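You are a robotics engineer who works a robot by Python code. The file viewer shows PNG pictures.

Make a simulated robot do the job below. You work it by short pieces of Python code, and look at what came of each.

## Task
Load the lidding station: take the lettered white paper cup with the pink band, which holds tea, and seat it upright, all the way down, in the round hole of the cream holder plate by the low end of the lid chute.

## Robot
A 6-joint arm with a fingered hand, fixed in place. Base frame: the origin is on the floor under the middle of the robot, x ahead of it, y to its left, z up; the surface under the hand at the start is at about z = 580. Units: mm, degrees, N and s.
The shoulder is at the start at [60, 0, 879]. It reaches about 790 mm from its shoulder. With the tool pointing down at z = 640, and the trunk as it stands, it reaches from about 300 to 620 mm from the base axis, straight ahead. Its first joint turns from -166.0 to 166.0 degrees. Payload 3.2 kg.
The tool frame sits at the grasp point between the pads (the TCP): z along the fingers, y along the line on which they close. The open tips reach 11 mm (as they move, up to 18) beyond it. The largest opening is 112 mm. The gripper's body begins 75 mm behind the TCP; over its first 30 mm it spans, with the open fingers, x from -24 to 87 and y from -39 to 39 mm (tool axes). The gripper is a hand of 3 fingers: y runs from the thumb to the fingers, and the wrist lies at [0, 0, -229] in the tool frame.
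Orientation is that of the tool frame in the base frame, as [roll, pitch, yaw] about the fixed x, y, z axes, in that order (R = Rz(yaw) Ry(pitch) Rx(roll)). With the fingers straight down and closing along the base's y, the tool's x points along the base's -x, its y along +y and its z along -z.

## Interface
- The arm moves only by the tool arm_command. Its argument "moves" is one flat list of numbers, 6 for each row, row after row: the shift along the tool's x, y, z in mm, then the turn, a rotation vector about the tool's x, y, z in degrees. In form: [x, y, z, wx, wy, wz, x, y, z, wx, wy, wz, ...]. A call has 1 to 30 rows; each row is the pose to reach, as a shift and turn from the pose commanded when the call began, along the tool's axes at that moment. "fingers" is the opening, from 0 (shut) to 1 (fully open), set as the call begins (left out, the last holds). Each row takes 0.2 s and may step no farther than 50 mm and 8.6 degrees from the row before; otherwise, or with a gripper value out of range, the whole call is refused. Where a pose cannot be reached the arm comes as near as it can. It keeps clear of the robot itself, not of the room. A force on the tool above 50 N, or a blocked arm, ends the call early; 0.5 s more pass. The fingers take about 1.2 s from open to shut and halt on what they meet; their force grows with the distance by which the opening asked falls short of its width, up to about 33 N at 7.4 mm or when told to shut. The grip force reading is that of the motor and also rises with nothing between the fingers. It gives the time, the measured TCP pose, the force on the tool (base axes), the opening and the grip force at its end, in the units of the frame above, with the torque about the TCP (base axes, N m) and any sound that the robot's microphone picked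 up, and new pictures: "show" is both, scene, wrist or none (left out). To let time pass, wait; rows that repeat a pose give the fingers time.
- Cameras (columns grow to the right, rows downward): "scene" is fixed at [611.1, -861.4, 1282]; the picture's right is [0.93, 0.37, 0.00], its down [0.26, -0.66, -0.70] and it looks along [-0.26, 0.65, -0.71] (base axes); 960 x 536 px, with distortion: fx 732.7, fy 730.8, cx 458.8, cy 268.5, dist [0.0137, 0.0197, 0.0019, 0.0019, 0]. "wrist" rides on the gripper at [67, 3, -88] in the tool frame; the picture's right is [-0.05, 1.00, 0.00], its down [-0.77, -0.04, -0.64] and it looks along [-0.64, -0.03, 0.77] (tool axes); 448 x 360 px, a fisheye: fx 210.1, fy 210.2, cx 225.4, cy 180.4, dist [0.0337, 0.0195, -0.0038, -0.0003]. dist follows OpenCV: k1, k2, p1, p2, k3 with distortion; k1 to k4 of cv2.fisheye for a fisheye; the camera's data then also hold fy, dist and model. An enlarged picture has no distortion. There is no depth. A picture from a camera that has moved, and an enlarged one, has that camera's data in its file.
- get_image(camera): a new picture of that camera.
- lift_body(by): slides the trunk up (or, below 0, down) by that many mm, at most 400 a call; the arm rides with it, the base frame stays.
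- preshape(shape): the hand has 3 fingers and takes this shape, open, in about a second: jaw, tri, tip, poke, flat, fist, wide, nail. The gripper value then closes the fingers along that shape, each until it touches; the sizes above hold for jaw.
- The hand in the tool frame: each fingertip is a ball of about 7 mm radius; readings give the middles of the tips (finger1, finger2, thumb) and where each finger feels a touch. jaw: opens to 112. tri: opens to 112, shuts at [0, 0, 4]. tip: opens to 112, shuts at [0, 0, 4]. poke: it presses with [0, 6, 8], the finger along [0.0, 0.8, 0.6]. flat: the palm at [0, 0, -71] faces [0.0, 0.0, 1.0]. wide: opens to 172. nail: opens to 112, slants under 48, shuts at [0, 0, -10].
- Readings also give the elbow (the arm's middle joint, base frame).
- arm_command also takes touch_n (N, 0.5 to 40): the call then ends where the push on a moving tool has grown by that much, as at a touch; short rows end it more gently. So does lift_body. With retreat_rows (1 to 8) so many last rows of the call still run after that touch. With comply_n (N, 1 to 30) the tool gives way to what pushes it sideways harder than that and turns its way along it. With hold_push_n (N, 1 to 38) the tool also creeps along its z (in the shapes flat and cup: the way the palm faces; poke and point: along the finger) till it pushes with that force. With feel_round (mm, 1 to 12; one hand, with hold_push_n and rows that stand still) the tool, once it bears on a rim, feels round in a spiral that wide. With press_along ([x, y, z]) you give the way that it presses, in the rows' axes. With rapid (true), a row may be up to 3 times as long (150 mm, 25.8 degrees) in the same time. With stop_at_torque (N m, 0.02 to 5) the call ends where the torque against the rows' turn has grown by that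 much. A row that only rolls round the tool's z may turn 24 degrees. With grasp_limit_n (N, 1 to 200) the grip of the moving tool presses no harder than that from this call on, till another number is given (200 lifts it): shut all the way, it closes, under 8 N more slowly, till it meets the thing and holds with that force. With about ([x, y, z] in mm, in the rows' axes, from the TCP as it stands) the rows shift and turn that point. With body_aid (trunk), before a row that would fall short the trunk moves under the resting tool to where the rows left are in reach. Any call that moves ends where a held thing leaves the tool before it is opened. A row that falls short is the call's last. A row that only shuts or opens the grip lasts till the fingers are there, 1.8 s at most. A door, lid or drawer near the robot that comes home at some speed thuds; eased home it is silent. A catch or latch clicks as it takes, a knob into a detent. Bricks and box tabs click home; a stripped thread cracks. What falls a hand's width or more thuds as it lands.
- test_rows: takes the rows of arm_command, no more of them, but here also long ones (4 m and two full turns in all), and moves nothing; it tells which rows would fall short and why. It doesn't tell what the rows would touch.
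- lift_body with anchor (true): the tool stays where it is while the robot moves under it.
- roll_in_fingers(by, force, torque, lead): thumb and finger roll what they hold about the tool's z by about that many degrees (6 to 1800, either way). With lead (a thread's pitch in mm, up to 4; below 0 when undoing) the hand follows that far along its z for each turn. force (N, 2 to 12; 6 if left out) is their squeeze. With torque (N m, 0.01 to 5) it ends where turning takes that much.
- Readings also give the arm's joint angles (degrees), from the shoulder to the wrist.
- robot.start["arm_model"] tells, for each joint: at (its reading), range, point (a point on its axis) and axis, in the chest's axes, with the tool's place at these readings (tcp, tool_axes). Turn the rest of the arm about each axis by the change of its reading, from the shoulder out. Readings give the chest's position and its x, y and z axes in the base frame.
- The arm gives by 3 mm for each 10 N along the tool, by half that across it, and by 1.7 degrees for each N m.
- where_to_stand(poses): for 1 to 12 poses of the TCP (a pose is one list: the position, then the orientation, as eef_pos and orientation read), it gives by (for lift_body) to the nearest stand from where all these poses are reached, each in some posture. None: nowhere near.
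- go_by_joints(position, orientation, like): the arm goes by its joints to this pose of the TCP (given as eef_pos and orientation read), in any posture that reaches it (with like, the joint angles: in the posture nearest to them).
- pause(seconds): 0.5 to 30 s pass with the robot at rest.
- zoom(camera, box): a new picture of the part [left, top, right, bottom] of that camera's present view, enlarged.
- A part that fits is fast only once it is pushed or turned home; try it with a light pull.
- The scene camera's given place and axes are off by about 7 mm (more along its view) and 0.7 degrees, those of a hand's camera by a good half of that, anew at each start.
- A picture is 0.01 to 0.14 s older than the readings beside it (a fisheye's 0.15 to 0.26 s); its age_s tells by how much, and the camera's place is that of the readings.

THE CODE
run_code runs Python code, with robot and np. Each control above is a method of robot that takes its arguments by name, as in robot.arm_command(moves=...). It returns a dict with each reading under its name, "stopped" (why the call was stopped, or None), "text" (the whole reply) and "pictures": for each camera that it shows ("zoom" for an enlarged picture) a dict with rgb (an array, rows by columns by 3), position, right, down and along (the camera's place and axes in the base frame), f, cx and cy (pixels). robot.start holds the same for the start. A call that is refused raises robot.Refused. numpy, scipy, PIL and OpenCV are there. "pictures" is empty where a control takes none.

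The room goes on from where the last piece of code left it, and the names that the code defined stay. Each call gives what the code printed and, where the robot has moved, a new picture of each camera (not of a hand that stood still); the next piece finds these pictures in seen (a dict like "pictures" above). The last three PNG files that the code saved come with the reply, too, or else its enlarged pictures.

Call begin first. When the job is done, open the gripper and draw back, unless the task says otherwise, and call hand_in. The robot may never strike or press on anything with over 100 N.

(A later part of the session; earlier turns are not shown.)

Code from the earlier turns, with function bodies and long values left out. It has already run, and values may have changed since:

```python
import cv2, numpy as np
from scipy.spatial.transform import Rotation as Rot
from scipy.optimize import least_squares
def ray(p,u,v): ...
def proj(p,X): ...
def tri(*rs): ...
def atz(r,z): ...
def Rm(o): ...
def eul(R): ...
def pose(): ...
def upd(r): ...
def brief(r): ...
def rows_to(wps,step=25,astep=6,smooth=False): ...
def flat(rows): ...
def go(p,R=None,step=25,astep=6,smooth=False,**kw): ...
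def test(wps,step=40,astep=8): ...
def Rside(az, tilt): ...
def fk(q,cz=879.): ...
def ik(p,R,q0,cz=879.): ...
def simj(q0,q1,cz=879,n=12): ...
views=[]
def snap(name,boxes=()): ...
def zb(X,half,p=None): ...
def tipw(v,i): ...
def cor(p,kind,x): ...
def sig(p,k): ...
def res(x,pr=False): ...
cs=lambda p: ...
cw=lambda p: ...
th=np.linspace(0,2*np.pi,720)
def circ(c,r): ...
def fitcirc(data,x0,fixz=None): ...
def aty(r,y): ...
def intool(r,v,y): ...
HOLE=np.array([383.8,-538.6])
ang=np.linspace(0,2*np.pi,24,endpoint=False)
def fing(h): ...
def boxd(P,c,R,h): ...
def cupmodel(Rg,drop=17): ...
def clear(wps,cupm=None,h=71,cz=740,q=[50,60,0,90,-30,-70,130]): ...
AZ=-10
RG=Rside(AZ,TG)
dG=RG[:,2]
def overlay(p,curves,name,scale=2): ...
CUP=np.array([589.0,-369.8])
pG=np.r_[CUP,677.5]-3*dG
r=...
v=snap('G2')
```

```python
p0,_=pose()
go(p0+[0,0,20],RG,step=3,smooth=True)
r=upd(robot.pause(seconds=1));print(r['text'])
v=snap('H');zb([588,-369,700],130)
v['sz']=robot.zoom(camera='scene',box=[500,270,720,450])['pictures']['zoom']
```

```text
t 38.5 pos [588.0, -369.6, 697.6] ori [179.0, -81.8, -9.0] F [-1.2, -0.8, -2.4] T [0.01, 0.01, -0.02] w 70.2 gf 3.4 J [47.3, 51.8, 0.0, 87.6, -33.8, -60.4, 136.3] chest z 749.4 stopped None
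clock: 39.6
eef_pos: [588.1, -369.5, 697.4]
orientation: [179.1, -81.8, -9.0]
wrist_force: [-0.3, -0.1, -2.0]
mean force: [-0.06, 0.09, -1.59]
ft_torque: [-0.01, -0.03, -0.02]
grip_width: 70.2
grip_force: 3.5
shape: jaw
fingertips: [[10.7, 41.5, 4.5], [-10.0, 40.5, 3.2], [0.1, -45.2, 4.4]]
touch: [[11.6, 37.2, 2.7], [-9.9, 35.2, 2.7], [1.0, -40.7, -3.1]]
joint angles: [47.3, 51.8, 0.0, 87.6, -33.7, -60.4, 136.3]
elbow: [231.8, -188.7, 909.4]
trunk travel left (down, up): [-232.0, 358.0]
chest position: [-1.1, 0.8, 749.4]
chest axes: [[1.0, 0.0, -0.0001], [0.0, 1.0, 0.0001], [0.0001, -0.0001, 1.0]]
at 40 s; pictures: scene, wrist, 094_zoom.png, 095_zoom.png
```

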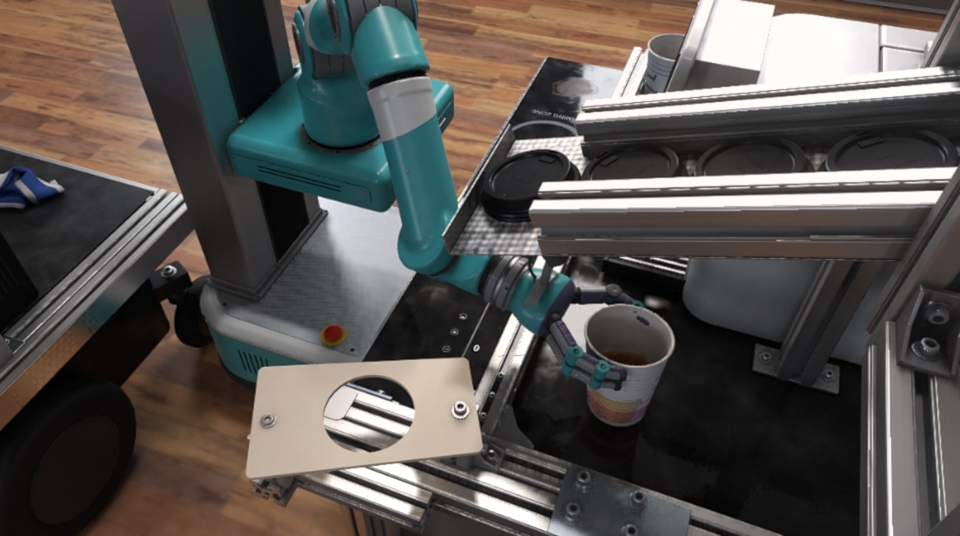

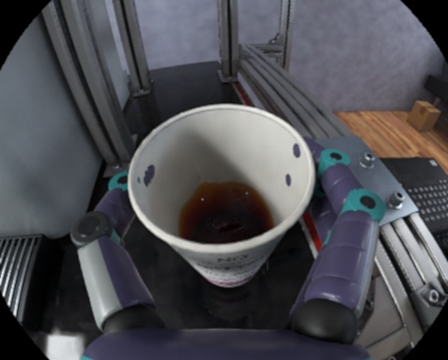

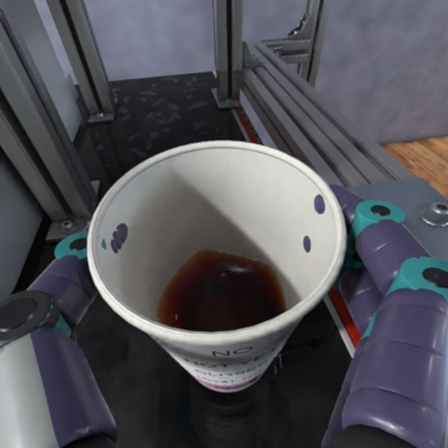

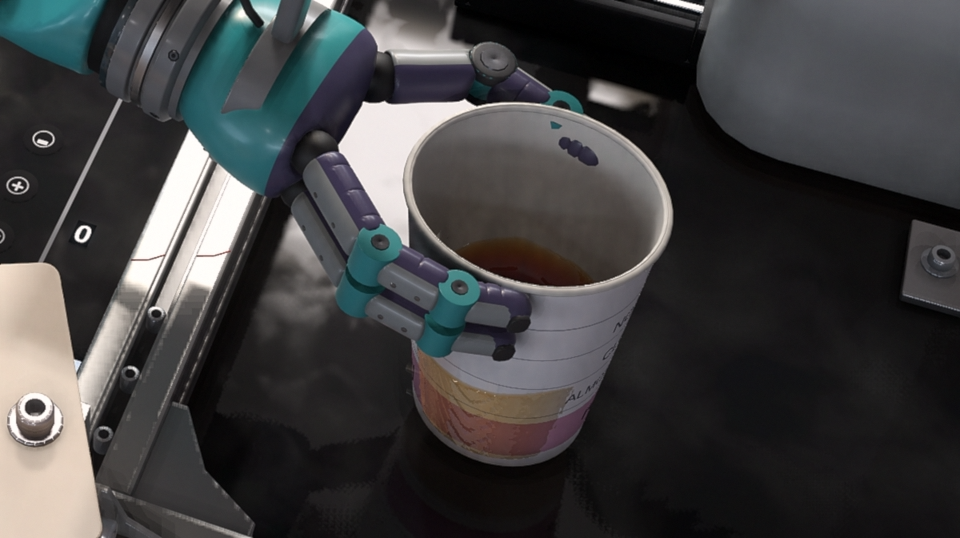

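```python
def fitcup(v,wr,sr,wb,sb,x0=None):
    # rim ellipse + base circle, axis free. x: rim centre(3), tilt(2), a (along tool z), b (along tool y)
    R=v['R'];ey=R[:,1].copy();ey[2]=0;ey/=np.linalg.norm(ey);ex=np.cross([0,0,1],ey)
    def model(x):
        Q=Rot.from_rotvec(np.radians(x[3])*ex+np.radians(x[4])*ey).as_matrix()
        a,b,n=Q@ex,Q@ey,Q[:,2]
        rimP=x[:3]+np.outer(np.cos(th),a)*x[5]+np.outer(np.sin(th),b)*x[6]
        baseP=x[:3]-114*n+31.5*(np.outer(np.cos(th),a)+np.outer(np.sin(th),b))
        return rimP,baseP,n
    def dist(P,rr):
        o,d=rr;return np.linalg.norm(np.cross(P-o,d),axis=1).min()
    RR=[ray(cw(v['z'][0]),*q) for q in wr]+[ray(cs(v['sz']),*q) for q in sr]
    RB_=[ray(cw(v['z'][0]),*q) for q in wb]+[ray(cs(v['sz']),*q) for q in sb]
    def f(x):
        rp,bp,n=model(x)
        return np.r_[[dist(rp,r) for r in RR],[dist(bp,r) for r in RB_],(x[5]-46)*.2,(x[6]-44)*.2]
    if x0 is None: x0=np.r_[v['p']+R@[16,0,2],0,0,46,44]
    s=least_squares(f,x0,diff_step=None,x_scale=1,method='lm') 
    rp,bp,n=model(s.x)
    print('rim',s.x[:3],'base',s.x[:3]-114*n,'tilt',s.x[3:5],'ab',s.x[5:],'rms',np.sqrt(np.mean(s.fun**2)).round(2))
    print('in tool: rim',R.T@(s.x[:3]-v['p']),'base',R.T@(s.x[:3]-114*n-v['p']))
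    overlay(cw(v['z'][0]),[(rp[::8],(255,0,0)),(bp[::12],(0,255,0))],'o1.png')
    overlay(cs(v['sz']),[(rp[::8],(255,0,0)),(bp[::12],(0,255,0))],'o2.png',1)
    return s.x[:3],n
th=np.linspace(0,2*np.pi,1440)
H=views[-1]
fitcup(H,[(87,247),(347,232),(222,141),(210,344),(130,315),(310,305)],[(403,180),(674,213),(520,102),(555,295),(440,252),(645,268)],[(225,393),(200,386),(250,385)],[(520,466),(460,451),(565,452)])
for i in range(2):
    r=upd(robot.pause(seconds=2));print(r['mean force'],r['grip_width'],r['touch'])
```

```text
rim [ 585.2 -366.8  711.7] base [ 590.4 -365.9  597.8] tilt [0.9 2.5] ab [44.1 41. ] rms 0.36
in tool: rim [13.7 -2.1 -5.3] base [-98.3  -4.1  15.8]
[0.14, 0.03, -1.46] 70.2 [[12.0, 36.4, 2.8], [-9.2, 34.2, 3.0], [1.6, -39.3, -2.3]]
[-0.03, -0.01, -1.6] 70.2 [[12.3, 37.3, 2.8], [-8.8, 35.1, 3.4], [0.6, -39.6, -3.7]]
at 48 s; pictures: scene, wrist, o1.png, o2.png
```

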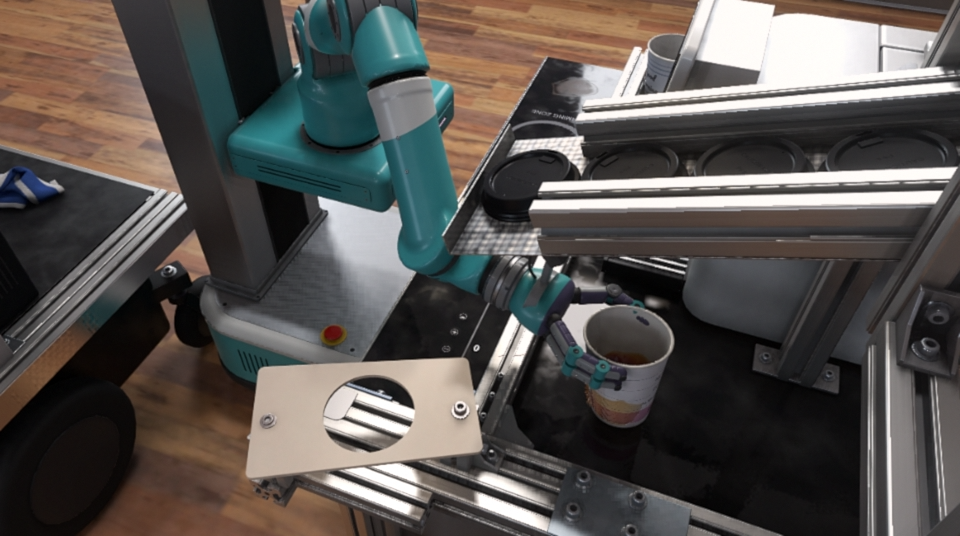

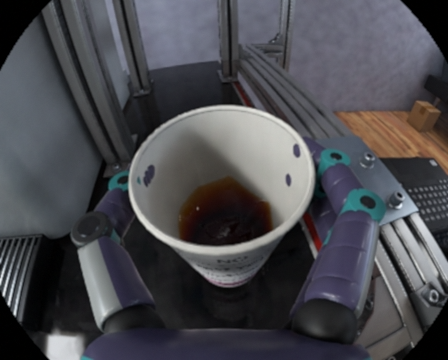

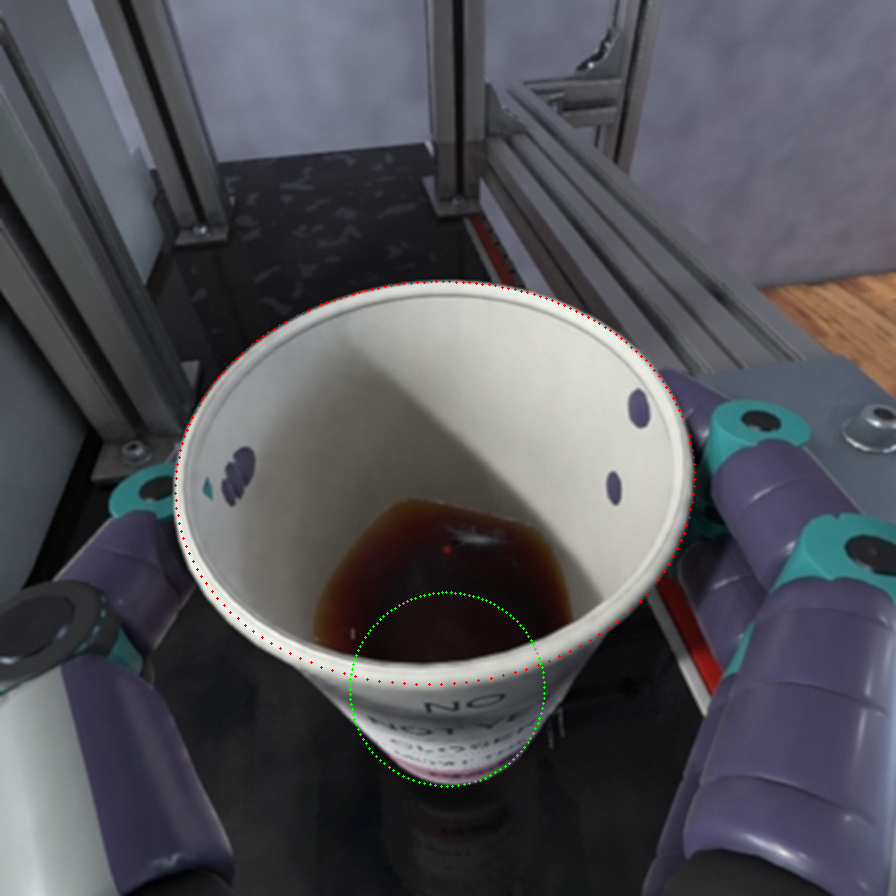

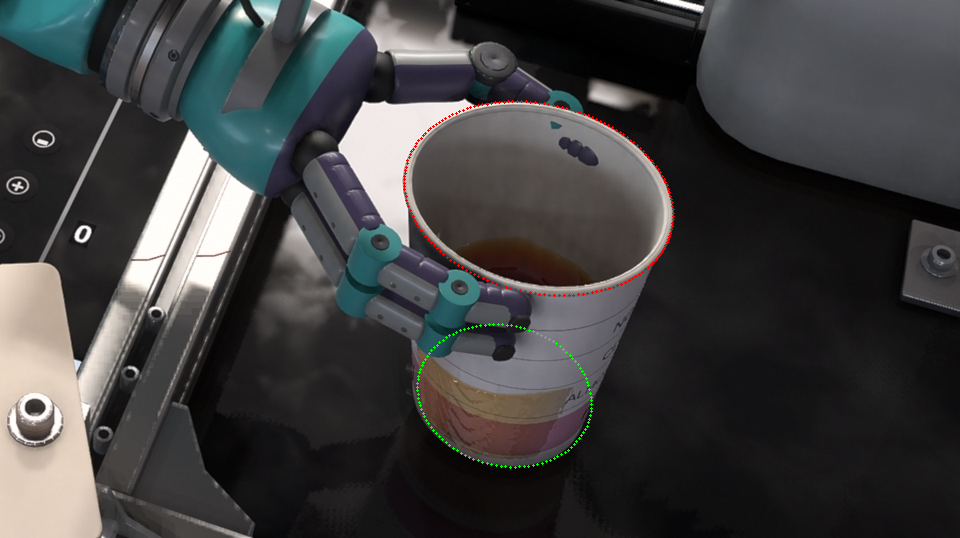

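```python
rt=np.array([13.7,-2.1,-5.3]);bt=np.array([-98.3,-4.1,15.8])
def cupm2(rt,bt):
    n=(rt-bt)/np.linalg.norm(rt-bt);a=np.cross(n,[0,1,0]);a/=np.linalg.norm(a);b=np.cross(n,a)
    return np.concatenate([bt+n*z+r*(np.outer(np.cos(ang),a)+np.outer(np.sin(ang),b)) for z,r in[(0,31.5),(15,33),(30,34.5),(45,36),(60,37.5),(80,39.5),(100,41.5),(114.5,45)]])
cm=cupm2(rt,bt)
RC=Rside(AZ,-3)
W=[pose(),((560,-362,703),RC),((517,-355,705),RC),((503,-353,746),RC),((430,-350,748),RC),((345,-365,750),Rside(-25,9)),((330,-385,830),Rside(-40,10))]
clear(W,cm,58,749)
test(W[1:])
go((517,-355,705),RC,step=6,astep=1.5,smooth=True,touch_n=5)
r=upd(robot.pause(seconds=1));print(r['mean force'],r['grip_width'],r['touch'])
v=snap('I');v['sz']=robot.zoom(camera='scene',box=[400,200,680,440])['pictures']['zoom']
```

```text
[ 560 -362  703] [ 49.6  53.9   0.   94.6 -19.6 -81.8 134.3] 0.0 {'body/rail': 28, 'cup/hot': 16}
[ 517 -355  705] [ 53.7  49.9   0.  104.3 -19.7 -88.8 134.2] 0.0 {'body/rail': 28, 'cup/rail': 16, 'cup/hot': 18}
[ 503 -353  746] [ 55.3  42.4   0.  108.2 -23.  -86.2 136.6] 0.0 {'cam/chute': 12, 'cup/rail': 15, 'cup/hot': 20}
[ 430 -350  748] [ 65.   37.8   0.  118.7 -27.5 -95.4 138.2] 0.0 {'cam/chute': 12, 'cup/rail': 12}
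[ 345 -365  750] [ 73.5  22.3   0.  133.4 -32.4 -77.5 131.7] 0.0 {'cup/rail': 20}
[ 330 -385  830] [ 68.    5.    0.  132.9 -27.5 -52.  130.4] 0.0 {}
every row is in reach
fingertips at the last pose, as now bent (base frame): [[307.0, -420.0, 839.0], [305.0, -417.0, 819.0], [361.0, -353.0, 829.0]]
t 56.7 pos [515.6, -354.0, 704.9] ori [-5.2, -87.1, 175.0] F [0.0, -0.1, -2.1] T [-0.01, 0.01, -0.01] w 70.2 gf 3.5 J [53.7, 49.6, 0.0, 104.9, -19.6, -88.7, 134.3] chest z 749.4 stopped None
[-0.22, -0.09, -1.31] 70.2 [[11.8, 36.3, 3.3], [-9.1, 35.0, 2.2], [1.4, -39.9, -3.8]]
at 58 s; pictures: scene, wrist, 105_zoom.png
```

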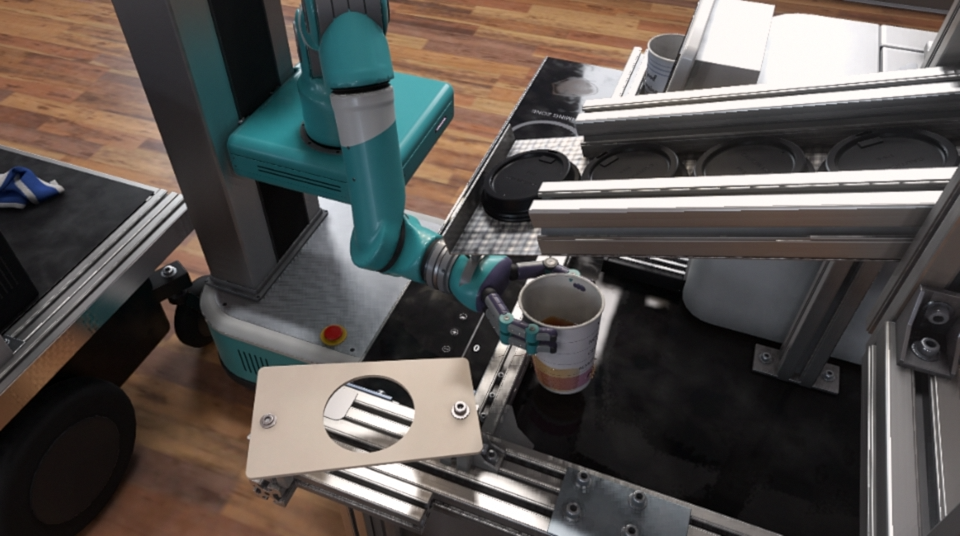

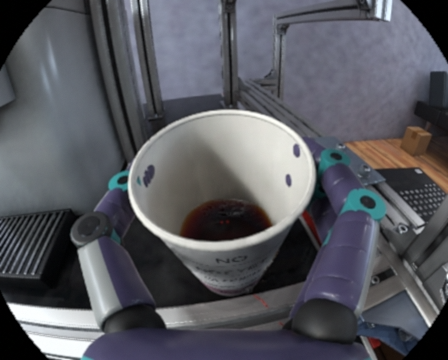

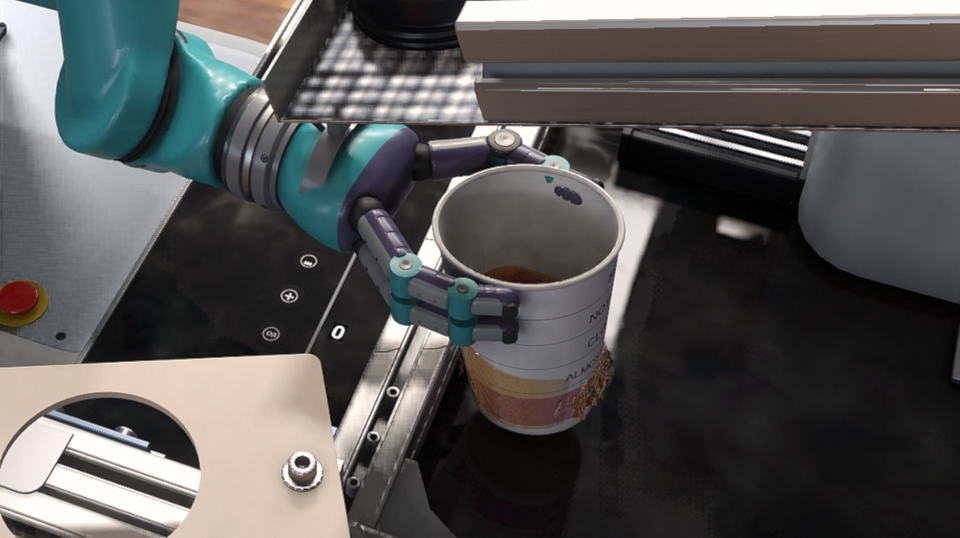

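```python
for i in range(2):
    r=upd(robot.pause(seconds=3));print(r['mean force'],r['grip_width'],r['touch'],r.get('sound'))
v=snap('I2');zb(v['p']+v['R']@[10,0,0],130);v['sz']=robot.zoom(camera='scene',box=[460,260,700,450])['pictures']['zoom']
```

```text
[-0.2, 0.02, -1.53] 70.2 [[11.5, 37.5, 3.8], [-8.9, 35.4, 3.3], [0.9, -40.0, -4.4]] None
[0.0, 0.19, -1.68] 70.2 [[11.7, 37.8, 2.5], [-9.6, 36.0, 4.0], [0.6, -39.5, -3.6]] None
at 69 s; pictures: scene, wrist, 111_zoom.png, 112_zoom.png
```

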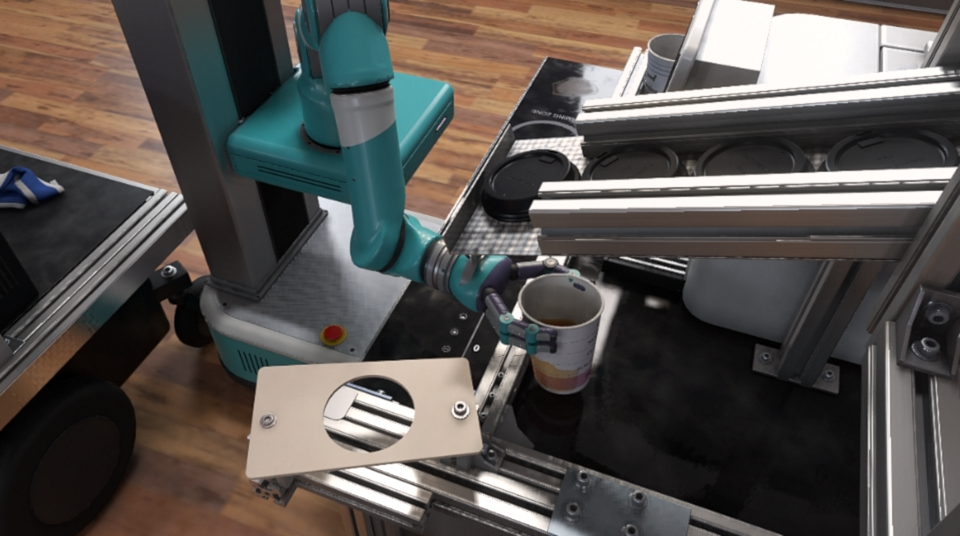

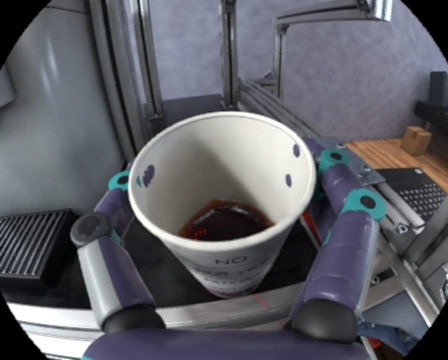

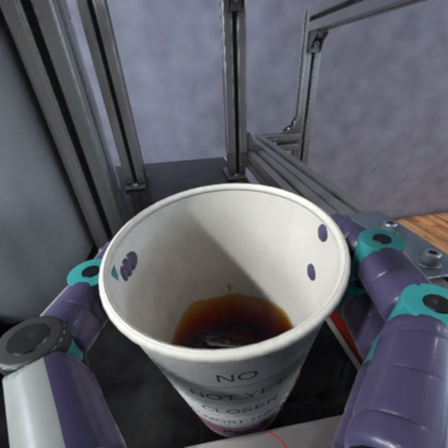

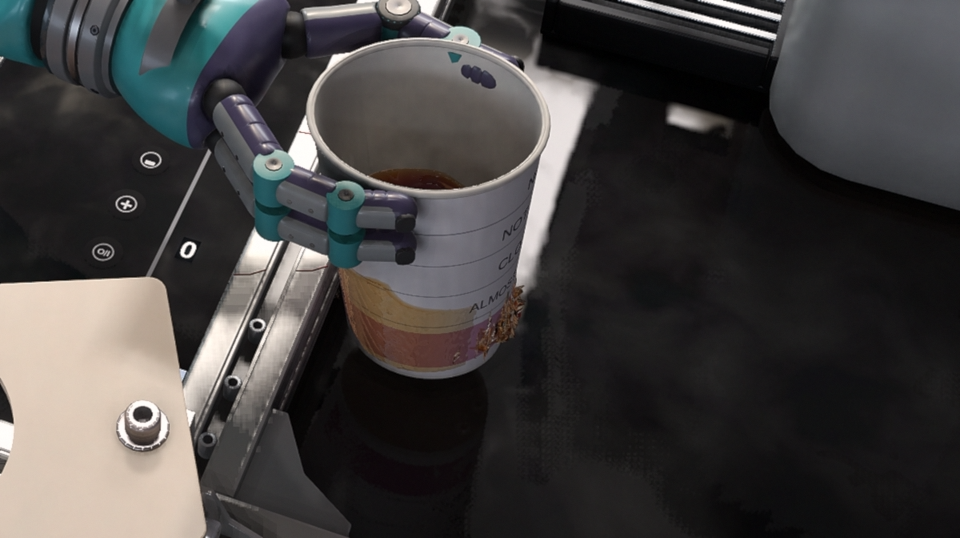

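```python
I=views[-1]
c,n=fitcup(I,[(99,280),(351,260),(228,183),(215,360),(140,340),(310,326)],[(307,108),(551,122),(420,38),(440,200),(520,175),(350,58)],[(230,437)],[(432,379),(385,366),(478,367)])
rt=I['R'].T@(c-I['p']);bt=I['R'].T@(c-114*n-I['p']);cm=cupm2(rt,bt)
W=[pose(),((507,-354,725),RC),((498,-353,745),RC),((430,-350,748),RC),((345,-365,750),Rside(-25,4))]
clear(W,cm,58,749)
```

```text
rim [ 510.8 -352.2  717.2] base [ 524.8 -352.8  604.1] tilt [1. 7.] ab [44.4 41.3] rms 0.6
in tool: rim [12.4 -0.9 -4.5] base [-101.3   -2.3    3.9]
[ 507 -354  725] [ 54.9  46.    0.  106.9 -21.3 -88.  135.3] 0.0 {'cam/chute': 23, 'cup/rail': 2, 'cup/hot': 20}
[ 498 -353  745] [ 55.9  42.2   0.  109.  -23.1 -87.  136.6] 0.0 {'cam/chute': 17, 'cup/rail': -1}
[ 430 -350  748] [ 65.   37.8   0.  118.7 -27.5 -95.4 138.2] 0.0 {'cam/chute': 17, 'cup/rail': 11}
[ 345 -365  750] [ 73.8  25.9   0.  134.2 -26.2 -87.1 130.9] 0.0 {'cup/rail': 18}
at 69 s; pictures: o1.png, o2.png
```

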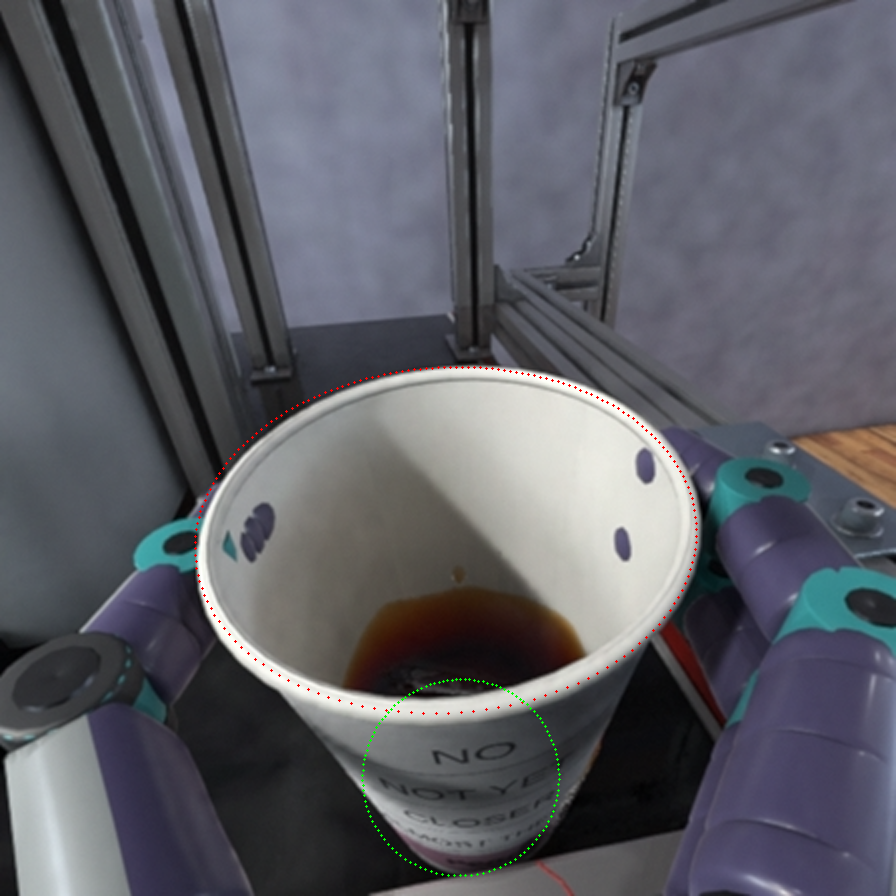

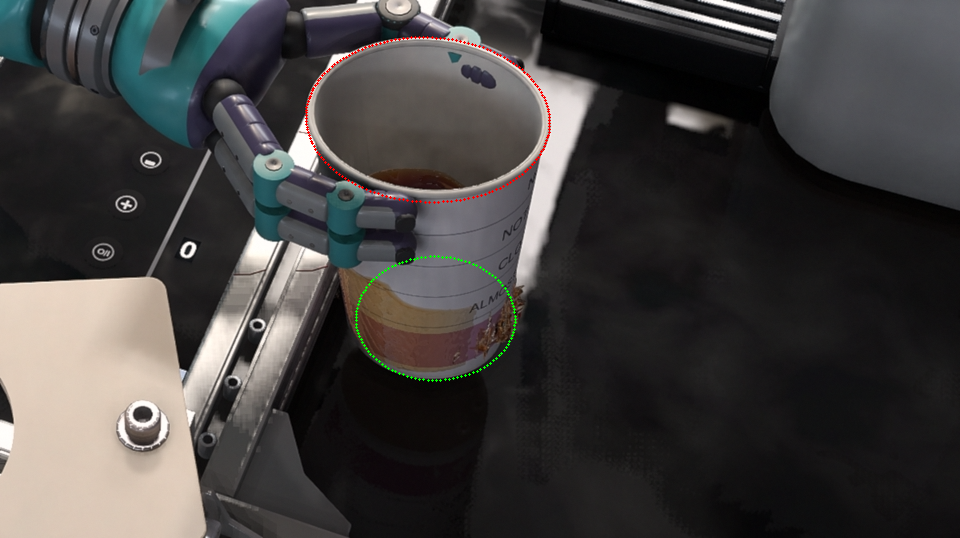

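```python
for t in (-3,-7):
    Rt=Rside(AZ,t)
    W=[pose(),((516,-354,733),Rt),((503,-353,742),Rt),((488,-352,748),Rt),((430,-350,748),RC)]
    print(t);clear(W,cm,58,749)
```

```text
-3
[ 516 -354  733] [ 53.8  45.3   0.  105.6 -21.5 -85.8 135.6] 0.0 {'cam/chute': 12, 'cup/rail': 5, 'cup/hot': 20}
[ 503 -353  742] [ 55.3  43.    0.  108.1 -22.6 -86.7 136.3] 0.0 {'cam/chute': 12, 'cup/rail': 6}
[ 488 -352  748] [ 57.1  41.    0.  110.7 -23.7 -88.  136.9] 0.0 {'cam/chute': 14, 'cup/rail': 8}
[ 430 -350  748] [ 65.   37.8   0.  118.7 -27.5 -95.4 138.2] 0.0 {'cam/chute': 22, 'cup/rail': 14}
-7
[ 516 -354  733] [ 53.6  47.9   0.  104.9 -17.1 -92.3 136.4] 0.0 {'cam/chute': 21, 'cup/rail': 5, 'cup/hot': 20}
[ 503 -353  742] [ 55.1  45.6   0.  107.5 -18.1 -93.2 137. ] 0.0 {'cam/chute': 21, 'cup/rail': 9}
[ 488 -352  748] [ 56.9  43.6   0.  110.2 -19.1 -94.7 137.6] 0.0 {'cam/chute': 22, 'cup/rail': 8}
[ 430 -350  748] [ 65.   37.8   0.  118.7 -27.5 -95.4 138.2] 0.0 {'cam/chute': 29, 'cup/rail': 13}
at 69 s; pictures: none, as the robot has not moved
```

```python
Rt=Rside(AZ,-6)
rows=rows_to([((518,-354,735),Rt),((505,-353,745),Rt),((488,-352,751),Rt)],step=4,astep=1)
r=upd(robot.arm_command(moves=flat(rows),touch_n=3));brief(r)
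r=upd(robot.pause(seconds=0.6));print(r['mean force'],r['grip_width'],r['touch'],r.get('sound'))
v=snap('J');v['sz']=robot.zoom(camera='scene',box=[380,170,660,410])['pictures']['zoom']
```

```text
t 76.8 pos [487.9, -352.9, 750.2] ori [2.7, -83.8, 167.3] F [0.5, 0.3, -1.8] T [0.0, 0.03, 0.01] w 70.2 gf 3.7 J [56.9, 42.7, 0.0, 110.5, -20.1, -93.1, 137.2] chest z 749.4 stopped None
[0.25, -0.13, -1.47] 70.2 [[12.8, 37.4, 2.4], [-8.3, 35.1, 3.8], [-0.4, -40.0, -3.8]] None
at 78 s; pictures: scene, wrist, 118_zoom.png
```

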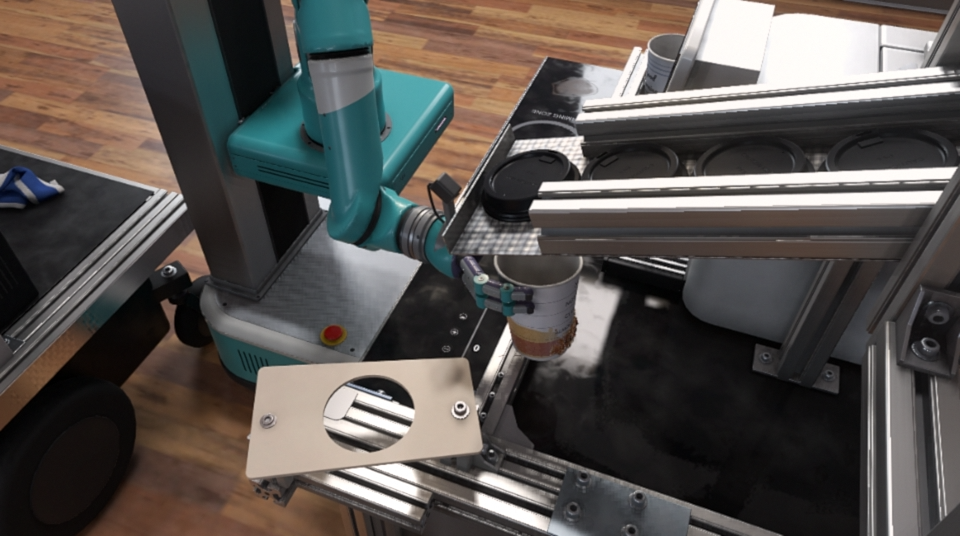

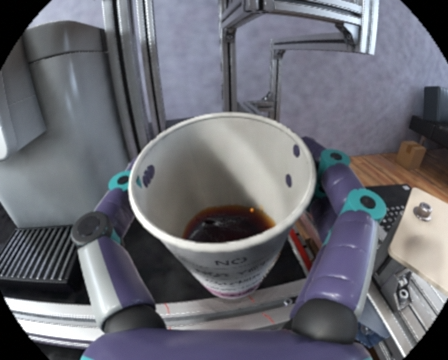

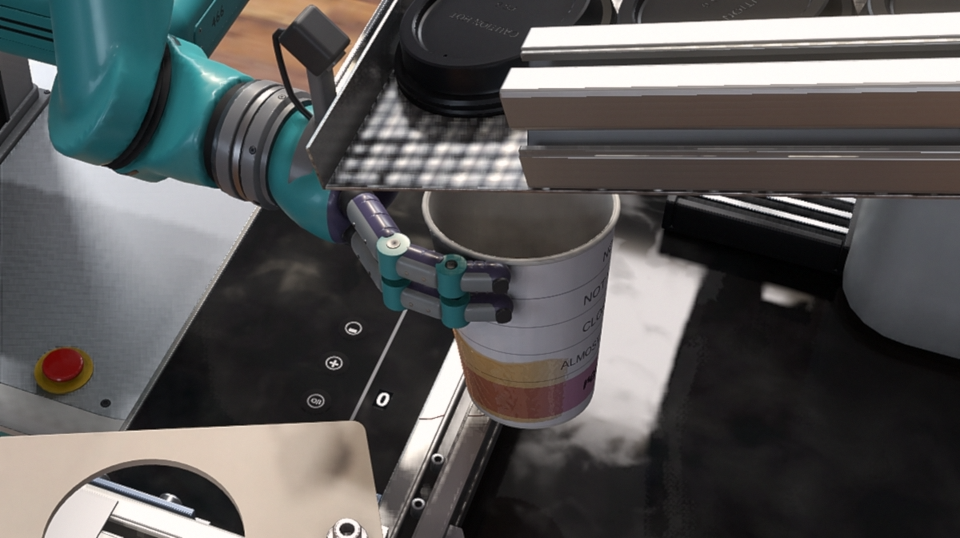

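```python
W=[pose(),((430,-352,762),Rside(-12,0)),((340,-375,772),Rside(-28,6)),((320,-410,840),Rside(-42,8)),((378,-533,840),Rside(-50,8))]
clear(W,cm,58,749);test(W[1:])
for p,R in W[1:4]:
    r=go(p,R,step=8,astep=1.6,smooth=True,touch_n=4)
    if r['stopped']: break
r=upd(robot.pause(seconds=0.6));print(r['mean force'],r['grip_width'],r['touch'],r.get('sound'))
```

```text
[ 430 -352  762] [ 64.4  32.9   0.  120.  -29.9 -87.9 137.8] 0.0 {'cam/chute': 26, 'cup/rail': 15}
[ 340 -375  772] [ 73.6  20.2   0.  133.4 -28.8 -78.3 132.4] 0.0 {}
[ 320 -410  840] [ 70.6   7.2   0.  129.4 -27.4 -53.2 131.4] 0.0 {}
[ 378 -533  840] [ 64.5  27.5   0.   97.9 -20.1 -35.3 122.7] 0.0 {'fing/chute': 15, 'cup/chute': 29, 'cup/plate': 29}
every row is in reach
fingertips at the last pose, as now bent (base frame): [[351.0, -563.0, 850.0], [350.0, -560.0, 830.0], [416.0, -507.0, 840.0]]
t 85.2 pos [431.1, -350.1, 762.0] ori [25.4, -89.8, 142.8] F [0.5, 1.2, -1.4] T [-0.02, -0.01, 0.0] w 70.2 gf 3.3 J [64.3, 32.9, 0.0, 120.0, -29.7, -88.3, 137.8] chest z 749.4 stopped None
t 90.1 pos [340.2, -375.6, 772.4] ori [-178.2, -84.0, -29.7] F [0.7, -0.5, -2.0] T [-0.06, -0.02, 0.0] w 70.2 gf 3.1 J [73.7, 20.1, 0.0, 133.3, -29.1, -78.1, 132.8] chest z 749.4 stopped None
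t 94.5 pos [319.1, -411.1, 840.1] ori [-178.4, -81.7, -43.7] F [0.6, -0.6, -0.9] T [-0.04, 0.0, 0.0] w 70.2 gf 3.4 J [70.7, 7.0, 0.0, 129.4, -28.0, -52.9, 132.0] chest z 749.4 stopped None
[0.4, -0.27, -1.95] 70.2 [[12.6, 38.3, 2.6], [-9.5, 34.9, 4.0], [0.5, -40.4, -3.8]] None
at 95 s; pictures: scene, wrist
```

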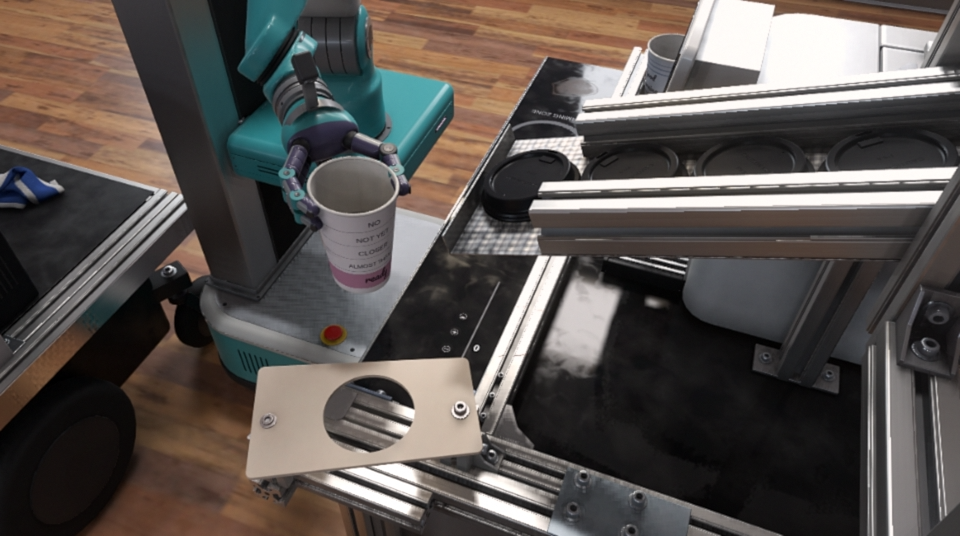

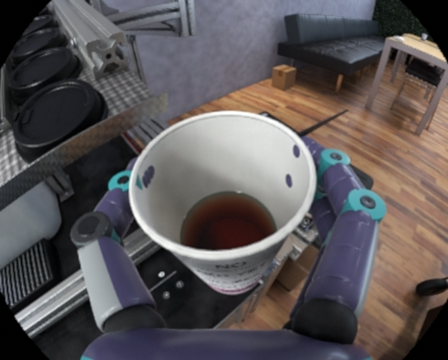

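```python
RP=Rside(-55,6)
W=[pose(),((325,-485,836),Rside(-50,7)),((382,-536,830),RP)]
clear(W,cm,58,749)
for p,R in W[1:]:
    r=go(p,R,step=8,astep=1.6,smooth=True,touch_n=4)
    if r['stopped']: break
r=upd(robot.pause(seconds=1));print(r['mean force'],r['grip_width'],r['touch'],r.get('sound'))
v=snap('K');zb(v['p']+v['R']@[0,0,0],130);v['sz']=robot.zoom(camera='scene',box=[230,230,530,470])['pictures']['zoom']
```

```text
[ 325 -485  836] [ 69.1  17.7   0.  116.2 -17.7 -47.2 123.6] 0.0 {'cup/plate': 25}
[ 382 -536  830] [ 61.4  29.3   0.   99.4  -1.7 -38.5 109. ] 0.0 {'cup/plate': 20}
t 99.1 pos [323.7, -483.8, 835.9] ori [177.9, -83.1, -47.8] F [1.2, 0.6, -1.2] T [0.01, 0.06, 0.04] w 70.2 gf 3.5 J [69.0, 17.4, 0.0, 116.8, -17.1, -47.5, 123.0] chest z 749.4 stopped None
t 103.3 pos [383.0, -537.3, 831.6] ori [178.9, -84.0, -54.2] F [-1.1, 0.3, -1.2] T [0.01, 0.02, -0.01] w 70.2 gf 3.3 J [61.1, 29.2, 0.0, 99.2, -0.9, -38.2, 108.1] chest z 749.4 stopped None
[0.25, -0.03, -1.6] 70.2 [[11.8, 37.2, 2.7], [-9.3, 34.7, 2.9], [0.3, -39.7, -5.3]] None
at 105 s; pictures: scene, wrist, 131_zoom.png, 132_zoom.png
```

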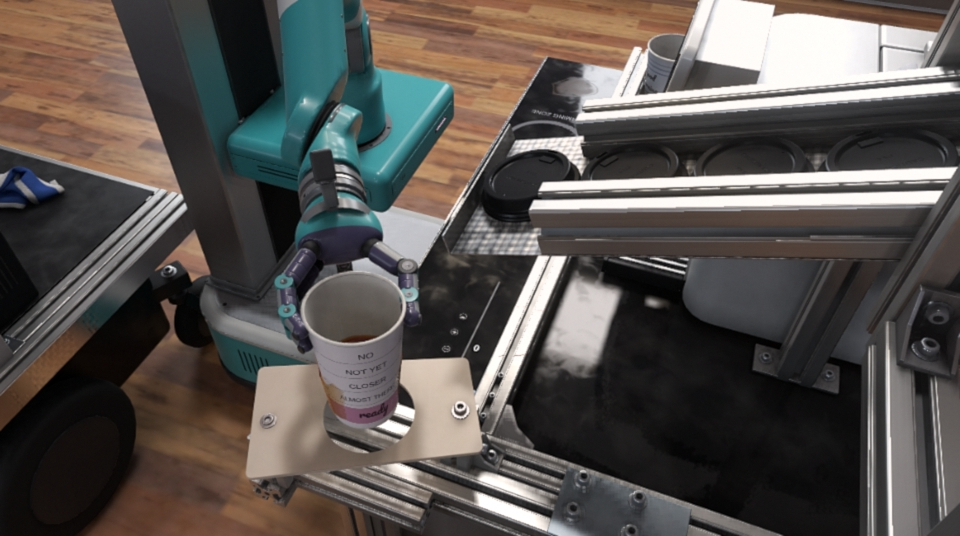

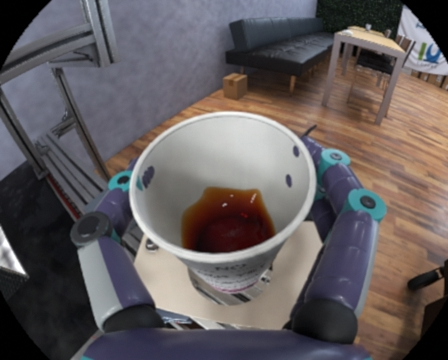

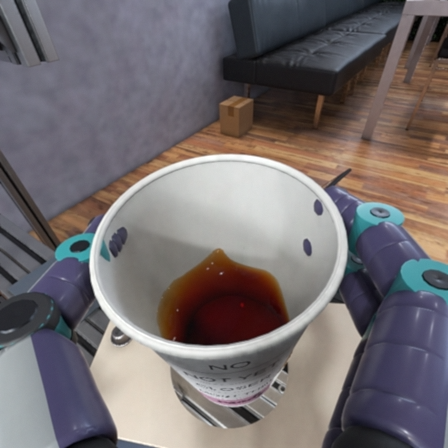

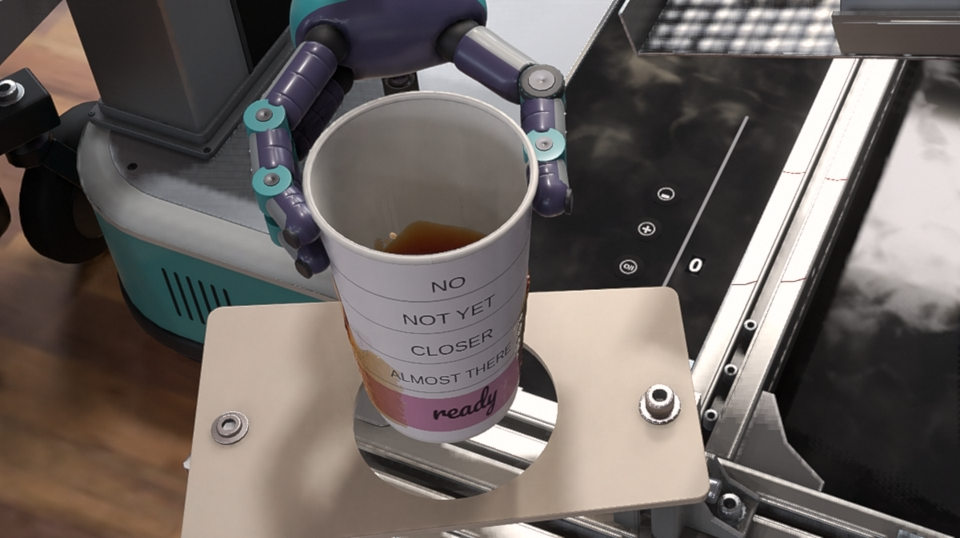

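```python
K=views[-1]
c,n=fitcup(K,[(89,265),(348,245),(222,154),(210,359),(130,334),(310,318)],[(302,180),(539,170),(420,91),(420,264),(505,232),(345,115)],[(232,408),(205,399),(258,398)],[(450,443),(395,429),(495,426)])
print(K['p'],eul(K['R']))
overlay(cw(K['z'][0]),[(circ([*HOLE,707.5],41.6)[::16],(255,0,0))],'o3.png')
```

```text
rim [ 379.9 -529.3  840.2] base [ 380.8 -536.7  726.5] tilt [-1.7  3.3] ab [44.  41.9] rms 0.69
in tool: rim [ 7.8 -2.  -9.1] base [-104.6    1.1    9.4]
[ 382.9 -537.2  831.5] [178.6 -84.  -53.9]
at 105 s; pictures: o1.png, o2.png, o3.png
```

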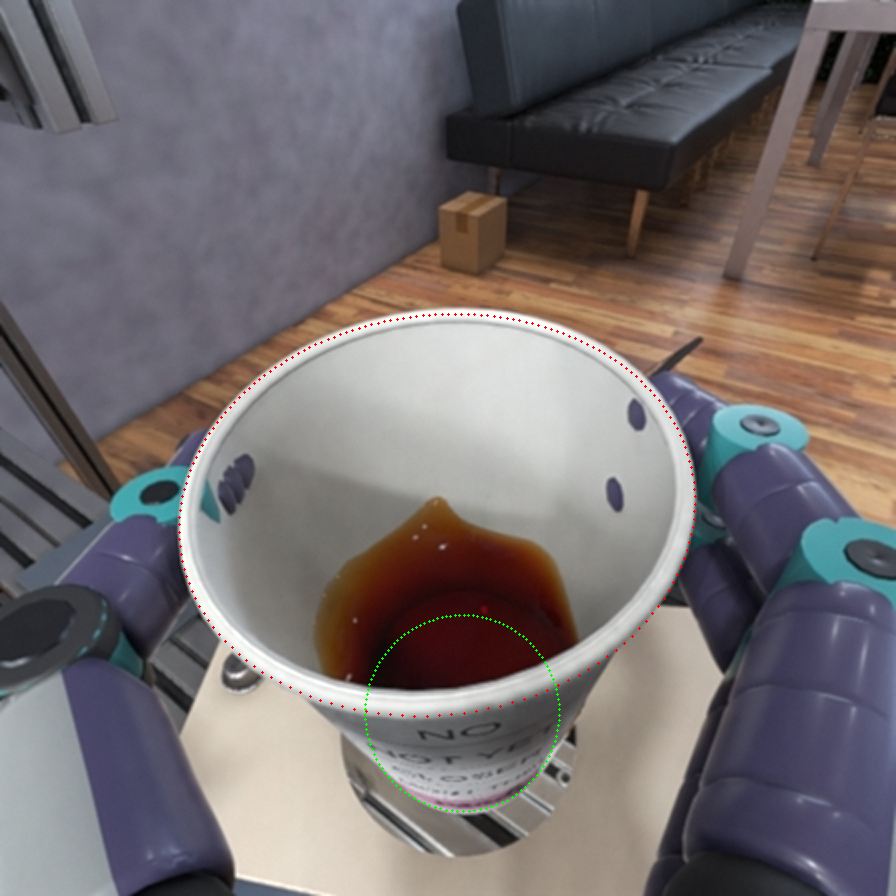

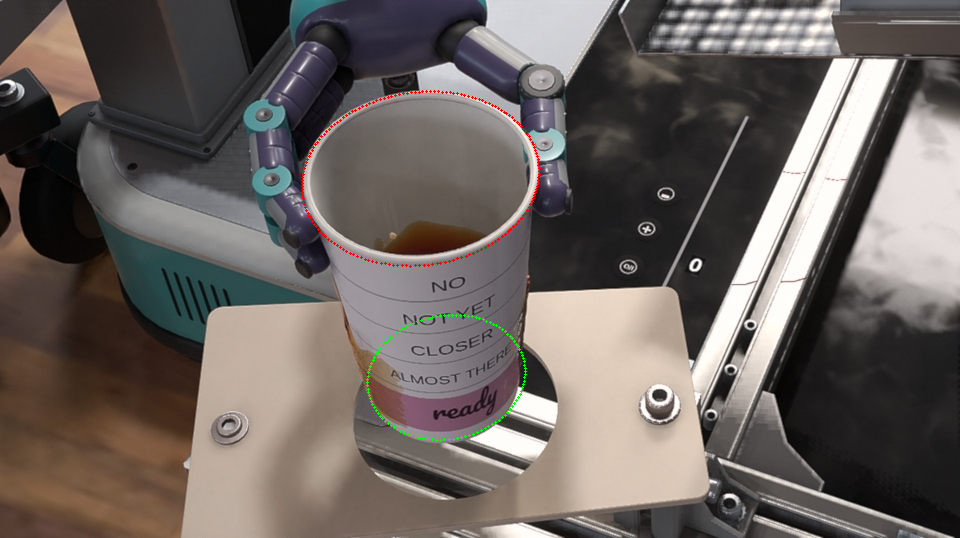

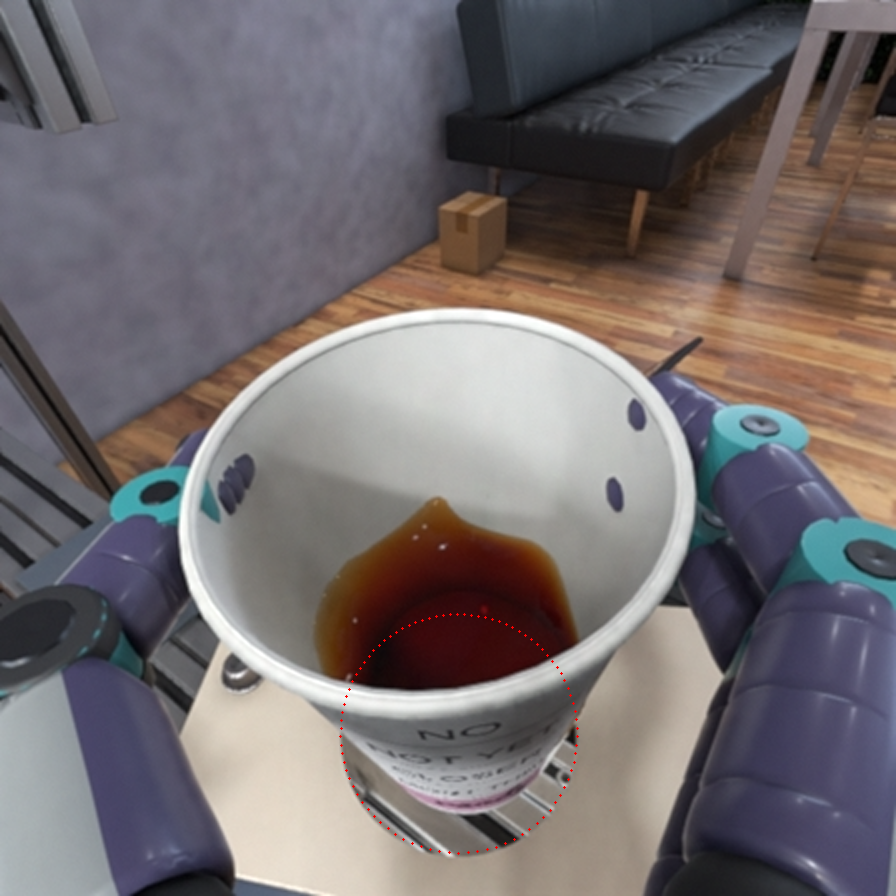

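```python
RP=Rside(-55,9)
go((385.5,-542,825),RP,step=3,astep=0.8,smooth=True)
go((385.5,-542,775),RP,step=4,touch_n=2)
r=upd(robot.pause(seconds=1));print(r['mean force'],r['grip_width'],r['touch'],r.get('sound'))
v=snap('L');zb(v['p']+v['R']@[0,0,0],130);v['sz']=robot.zoom(camera='scene',box=[250,280,510,480])['pictures']['zoom']
```

```text
t 110.7 pos [385.0, -542.5, 823.7] ori [-179.3, -81.0, -55.5] F [-0.1, 0.0, -2.1] T [-0.03, 0.0, -0.02] w 70.2 gf 3.5 J [61.3, 29.9, 0.0, 96.7, -5.2, -32.7, 109.5] chest z 749.4 stopped None
t 113.8 pos [385.6, -542.0, 774.2] ori [-179.0, -81.1, -55.9] F [-0.6, 0.7, -1.8] T [0.04, -0.02, 0.02] w 70.2 gf 3.8 J [61.2, 35.1, 0.0, 99.9, 0.3, -42.2, 108.6] chest z 749.4 stopped None
[0.06, 0.14, -1.74] 70.2 [[12.3, 38.1, 1.9], [-10.6, 35.3, 3.7], [0.8, -40.0, -4.6]] None
at 116 s; pictures: scene, wrist, 139_zoom.png, 140_zoom.png
```

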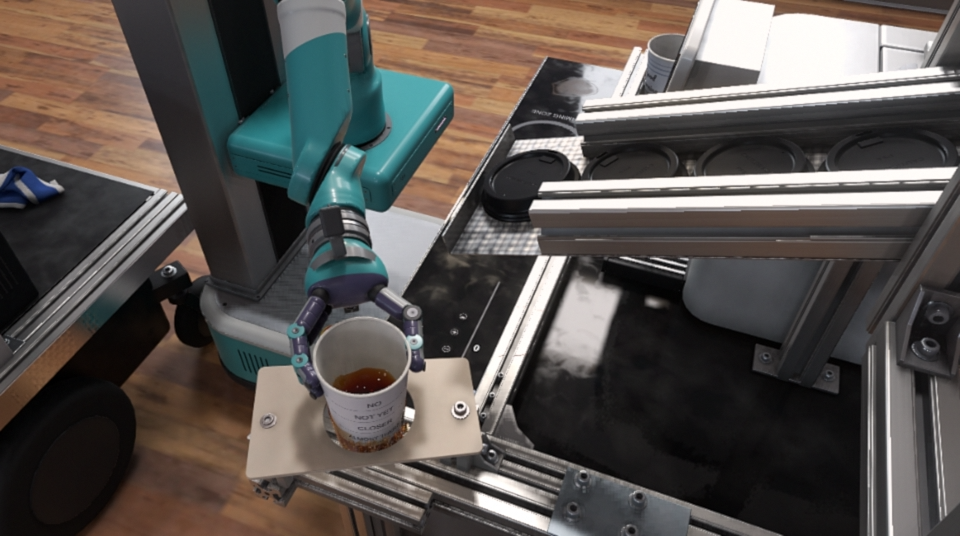

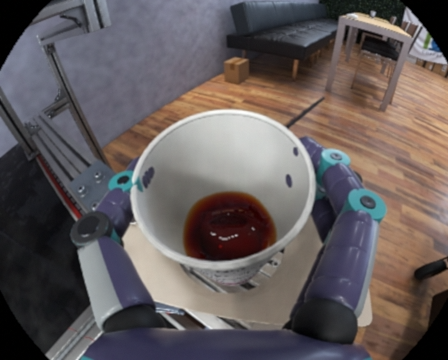

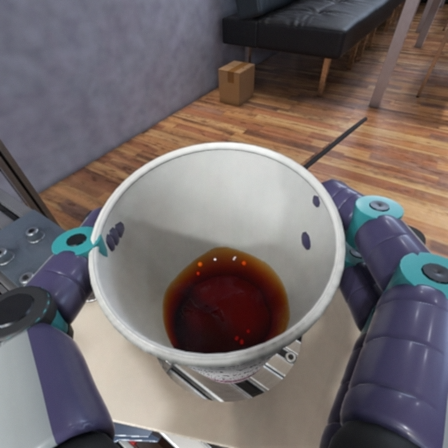

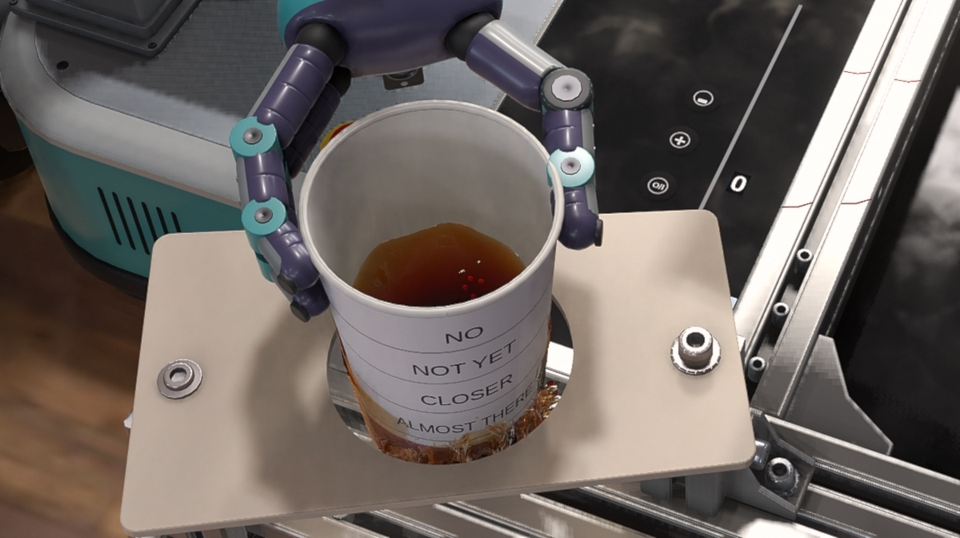

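```python
L=views[-1]
c,n=fitcup(L,[(88,262),(345,238),(222,142),(210,366),(130,338),(310,316),(140,170),(300,165)],[(299,205),(563,200),(430,100),(430,316),(525,282),(345,128)],[(232,383)],[])
print(L['p'])
# silhouette check: draw cone sections
secs=[(circ(c-n*(114-h),31.5+11*h/114)[::24],(0,255,0)) for h in (0,35,70)]
overlay(cs(L['sz']),secs+[(circ([*HOLE,707.5],41.6)[::16],(255,0,0))],'o2.png',1)
```

```text
rim [ 383.5 -534.1  785.7] base [ 382.4 -545.8  672.3] tilt [-3.9  4.5] ab [45.6 41.2] rms 0.5
in tool: rim [10.  -2.9 -9.4] base [-100.7    5.1   17. ]
[ 385.7 -542.1  774.4]
at 116 s; pictures: o1.png, o2.png
```

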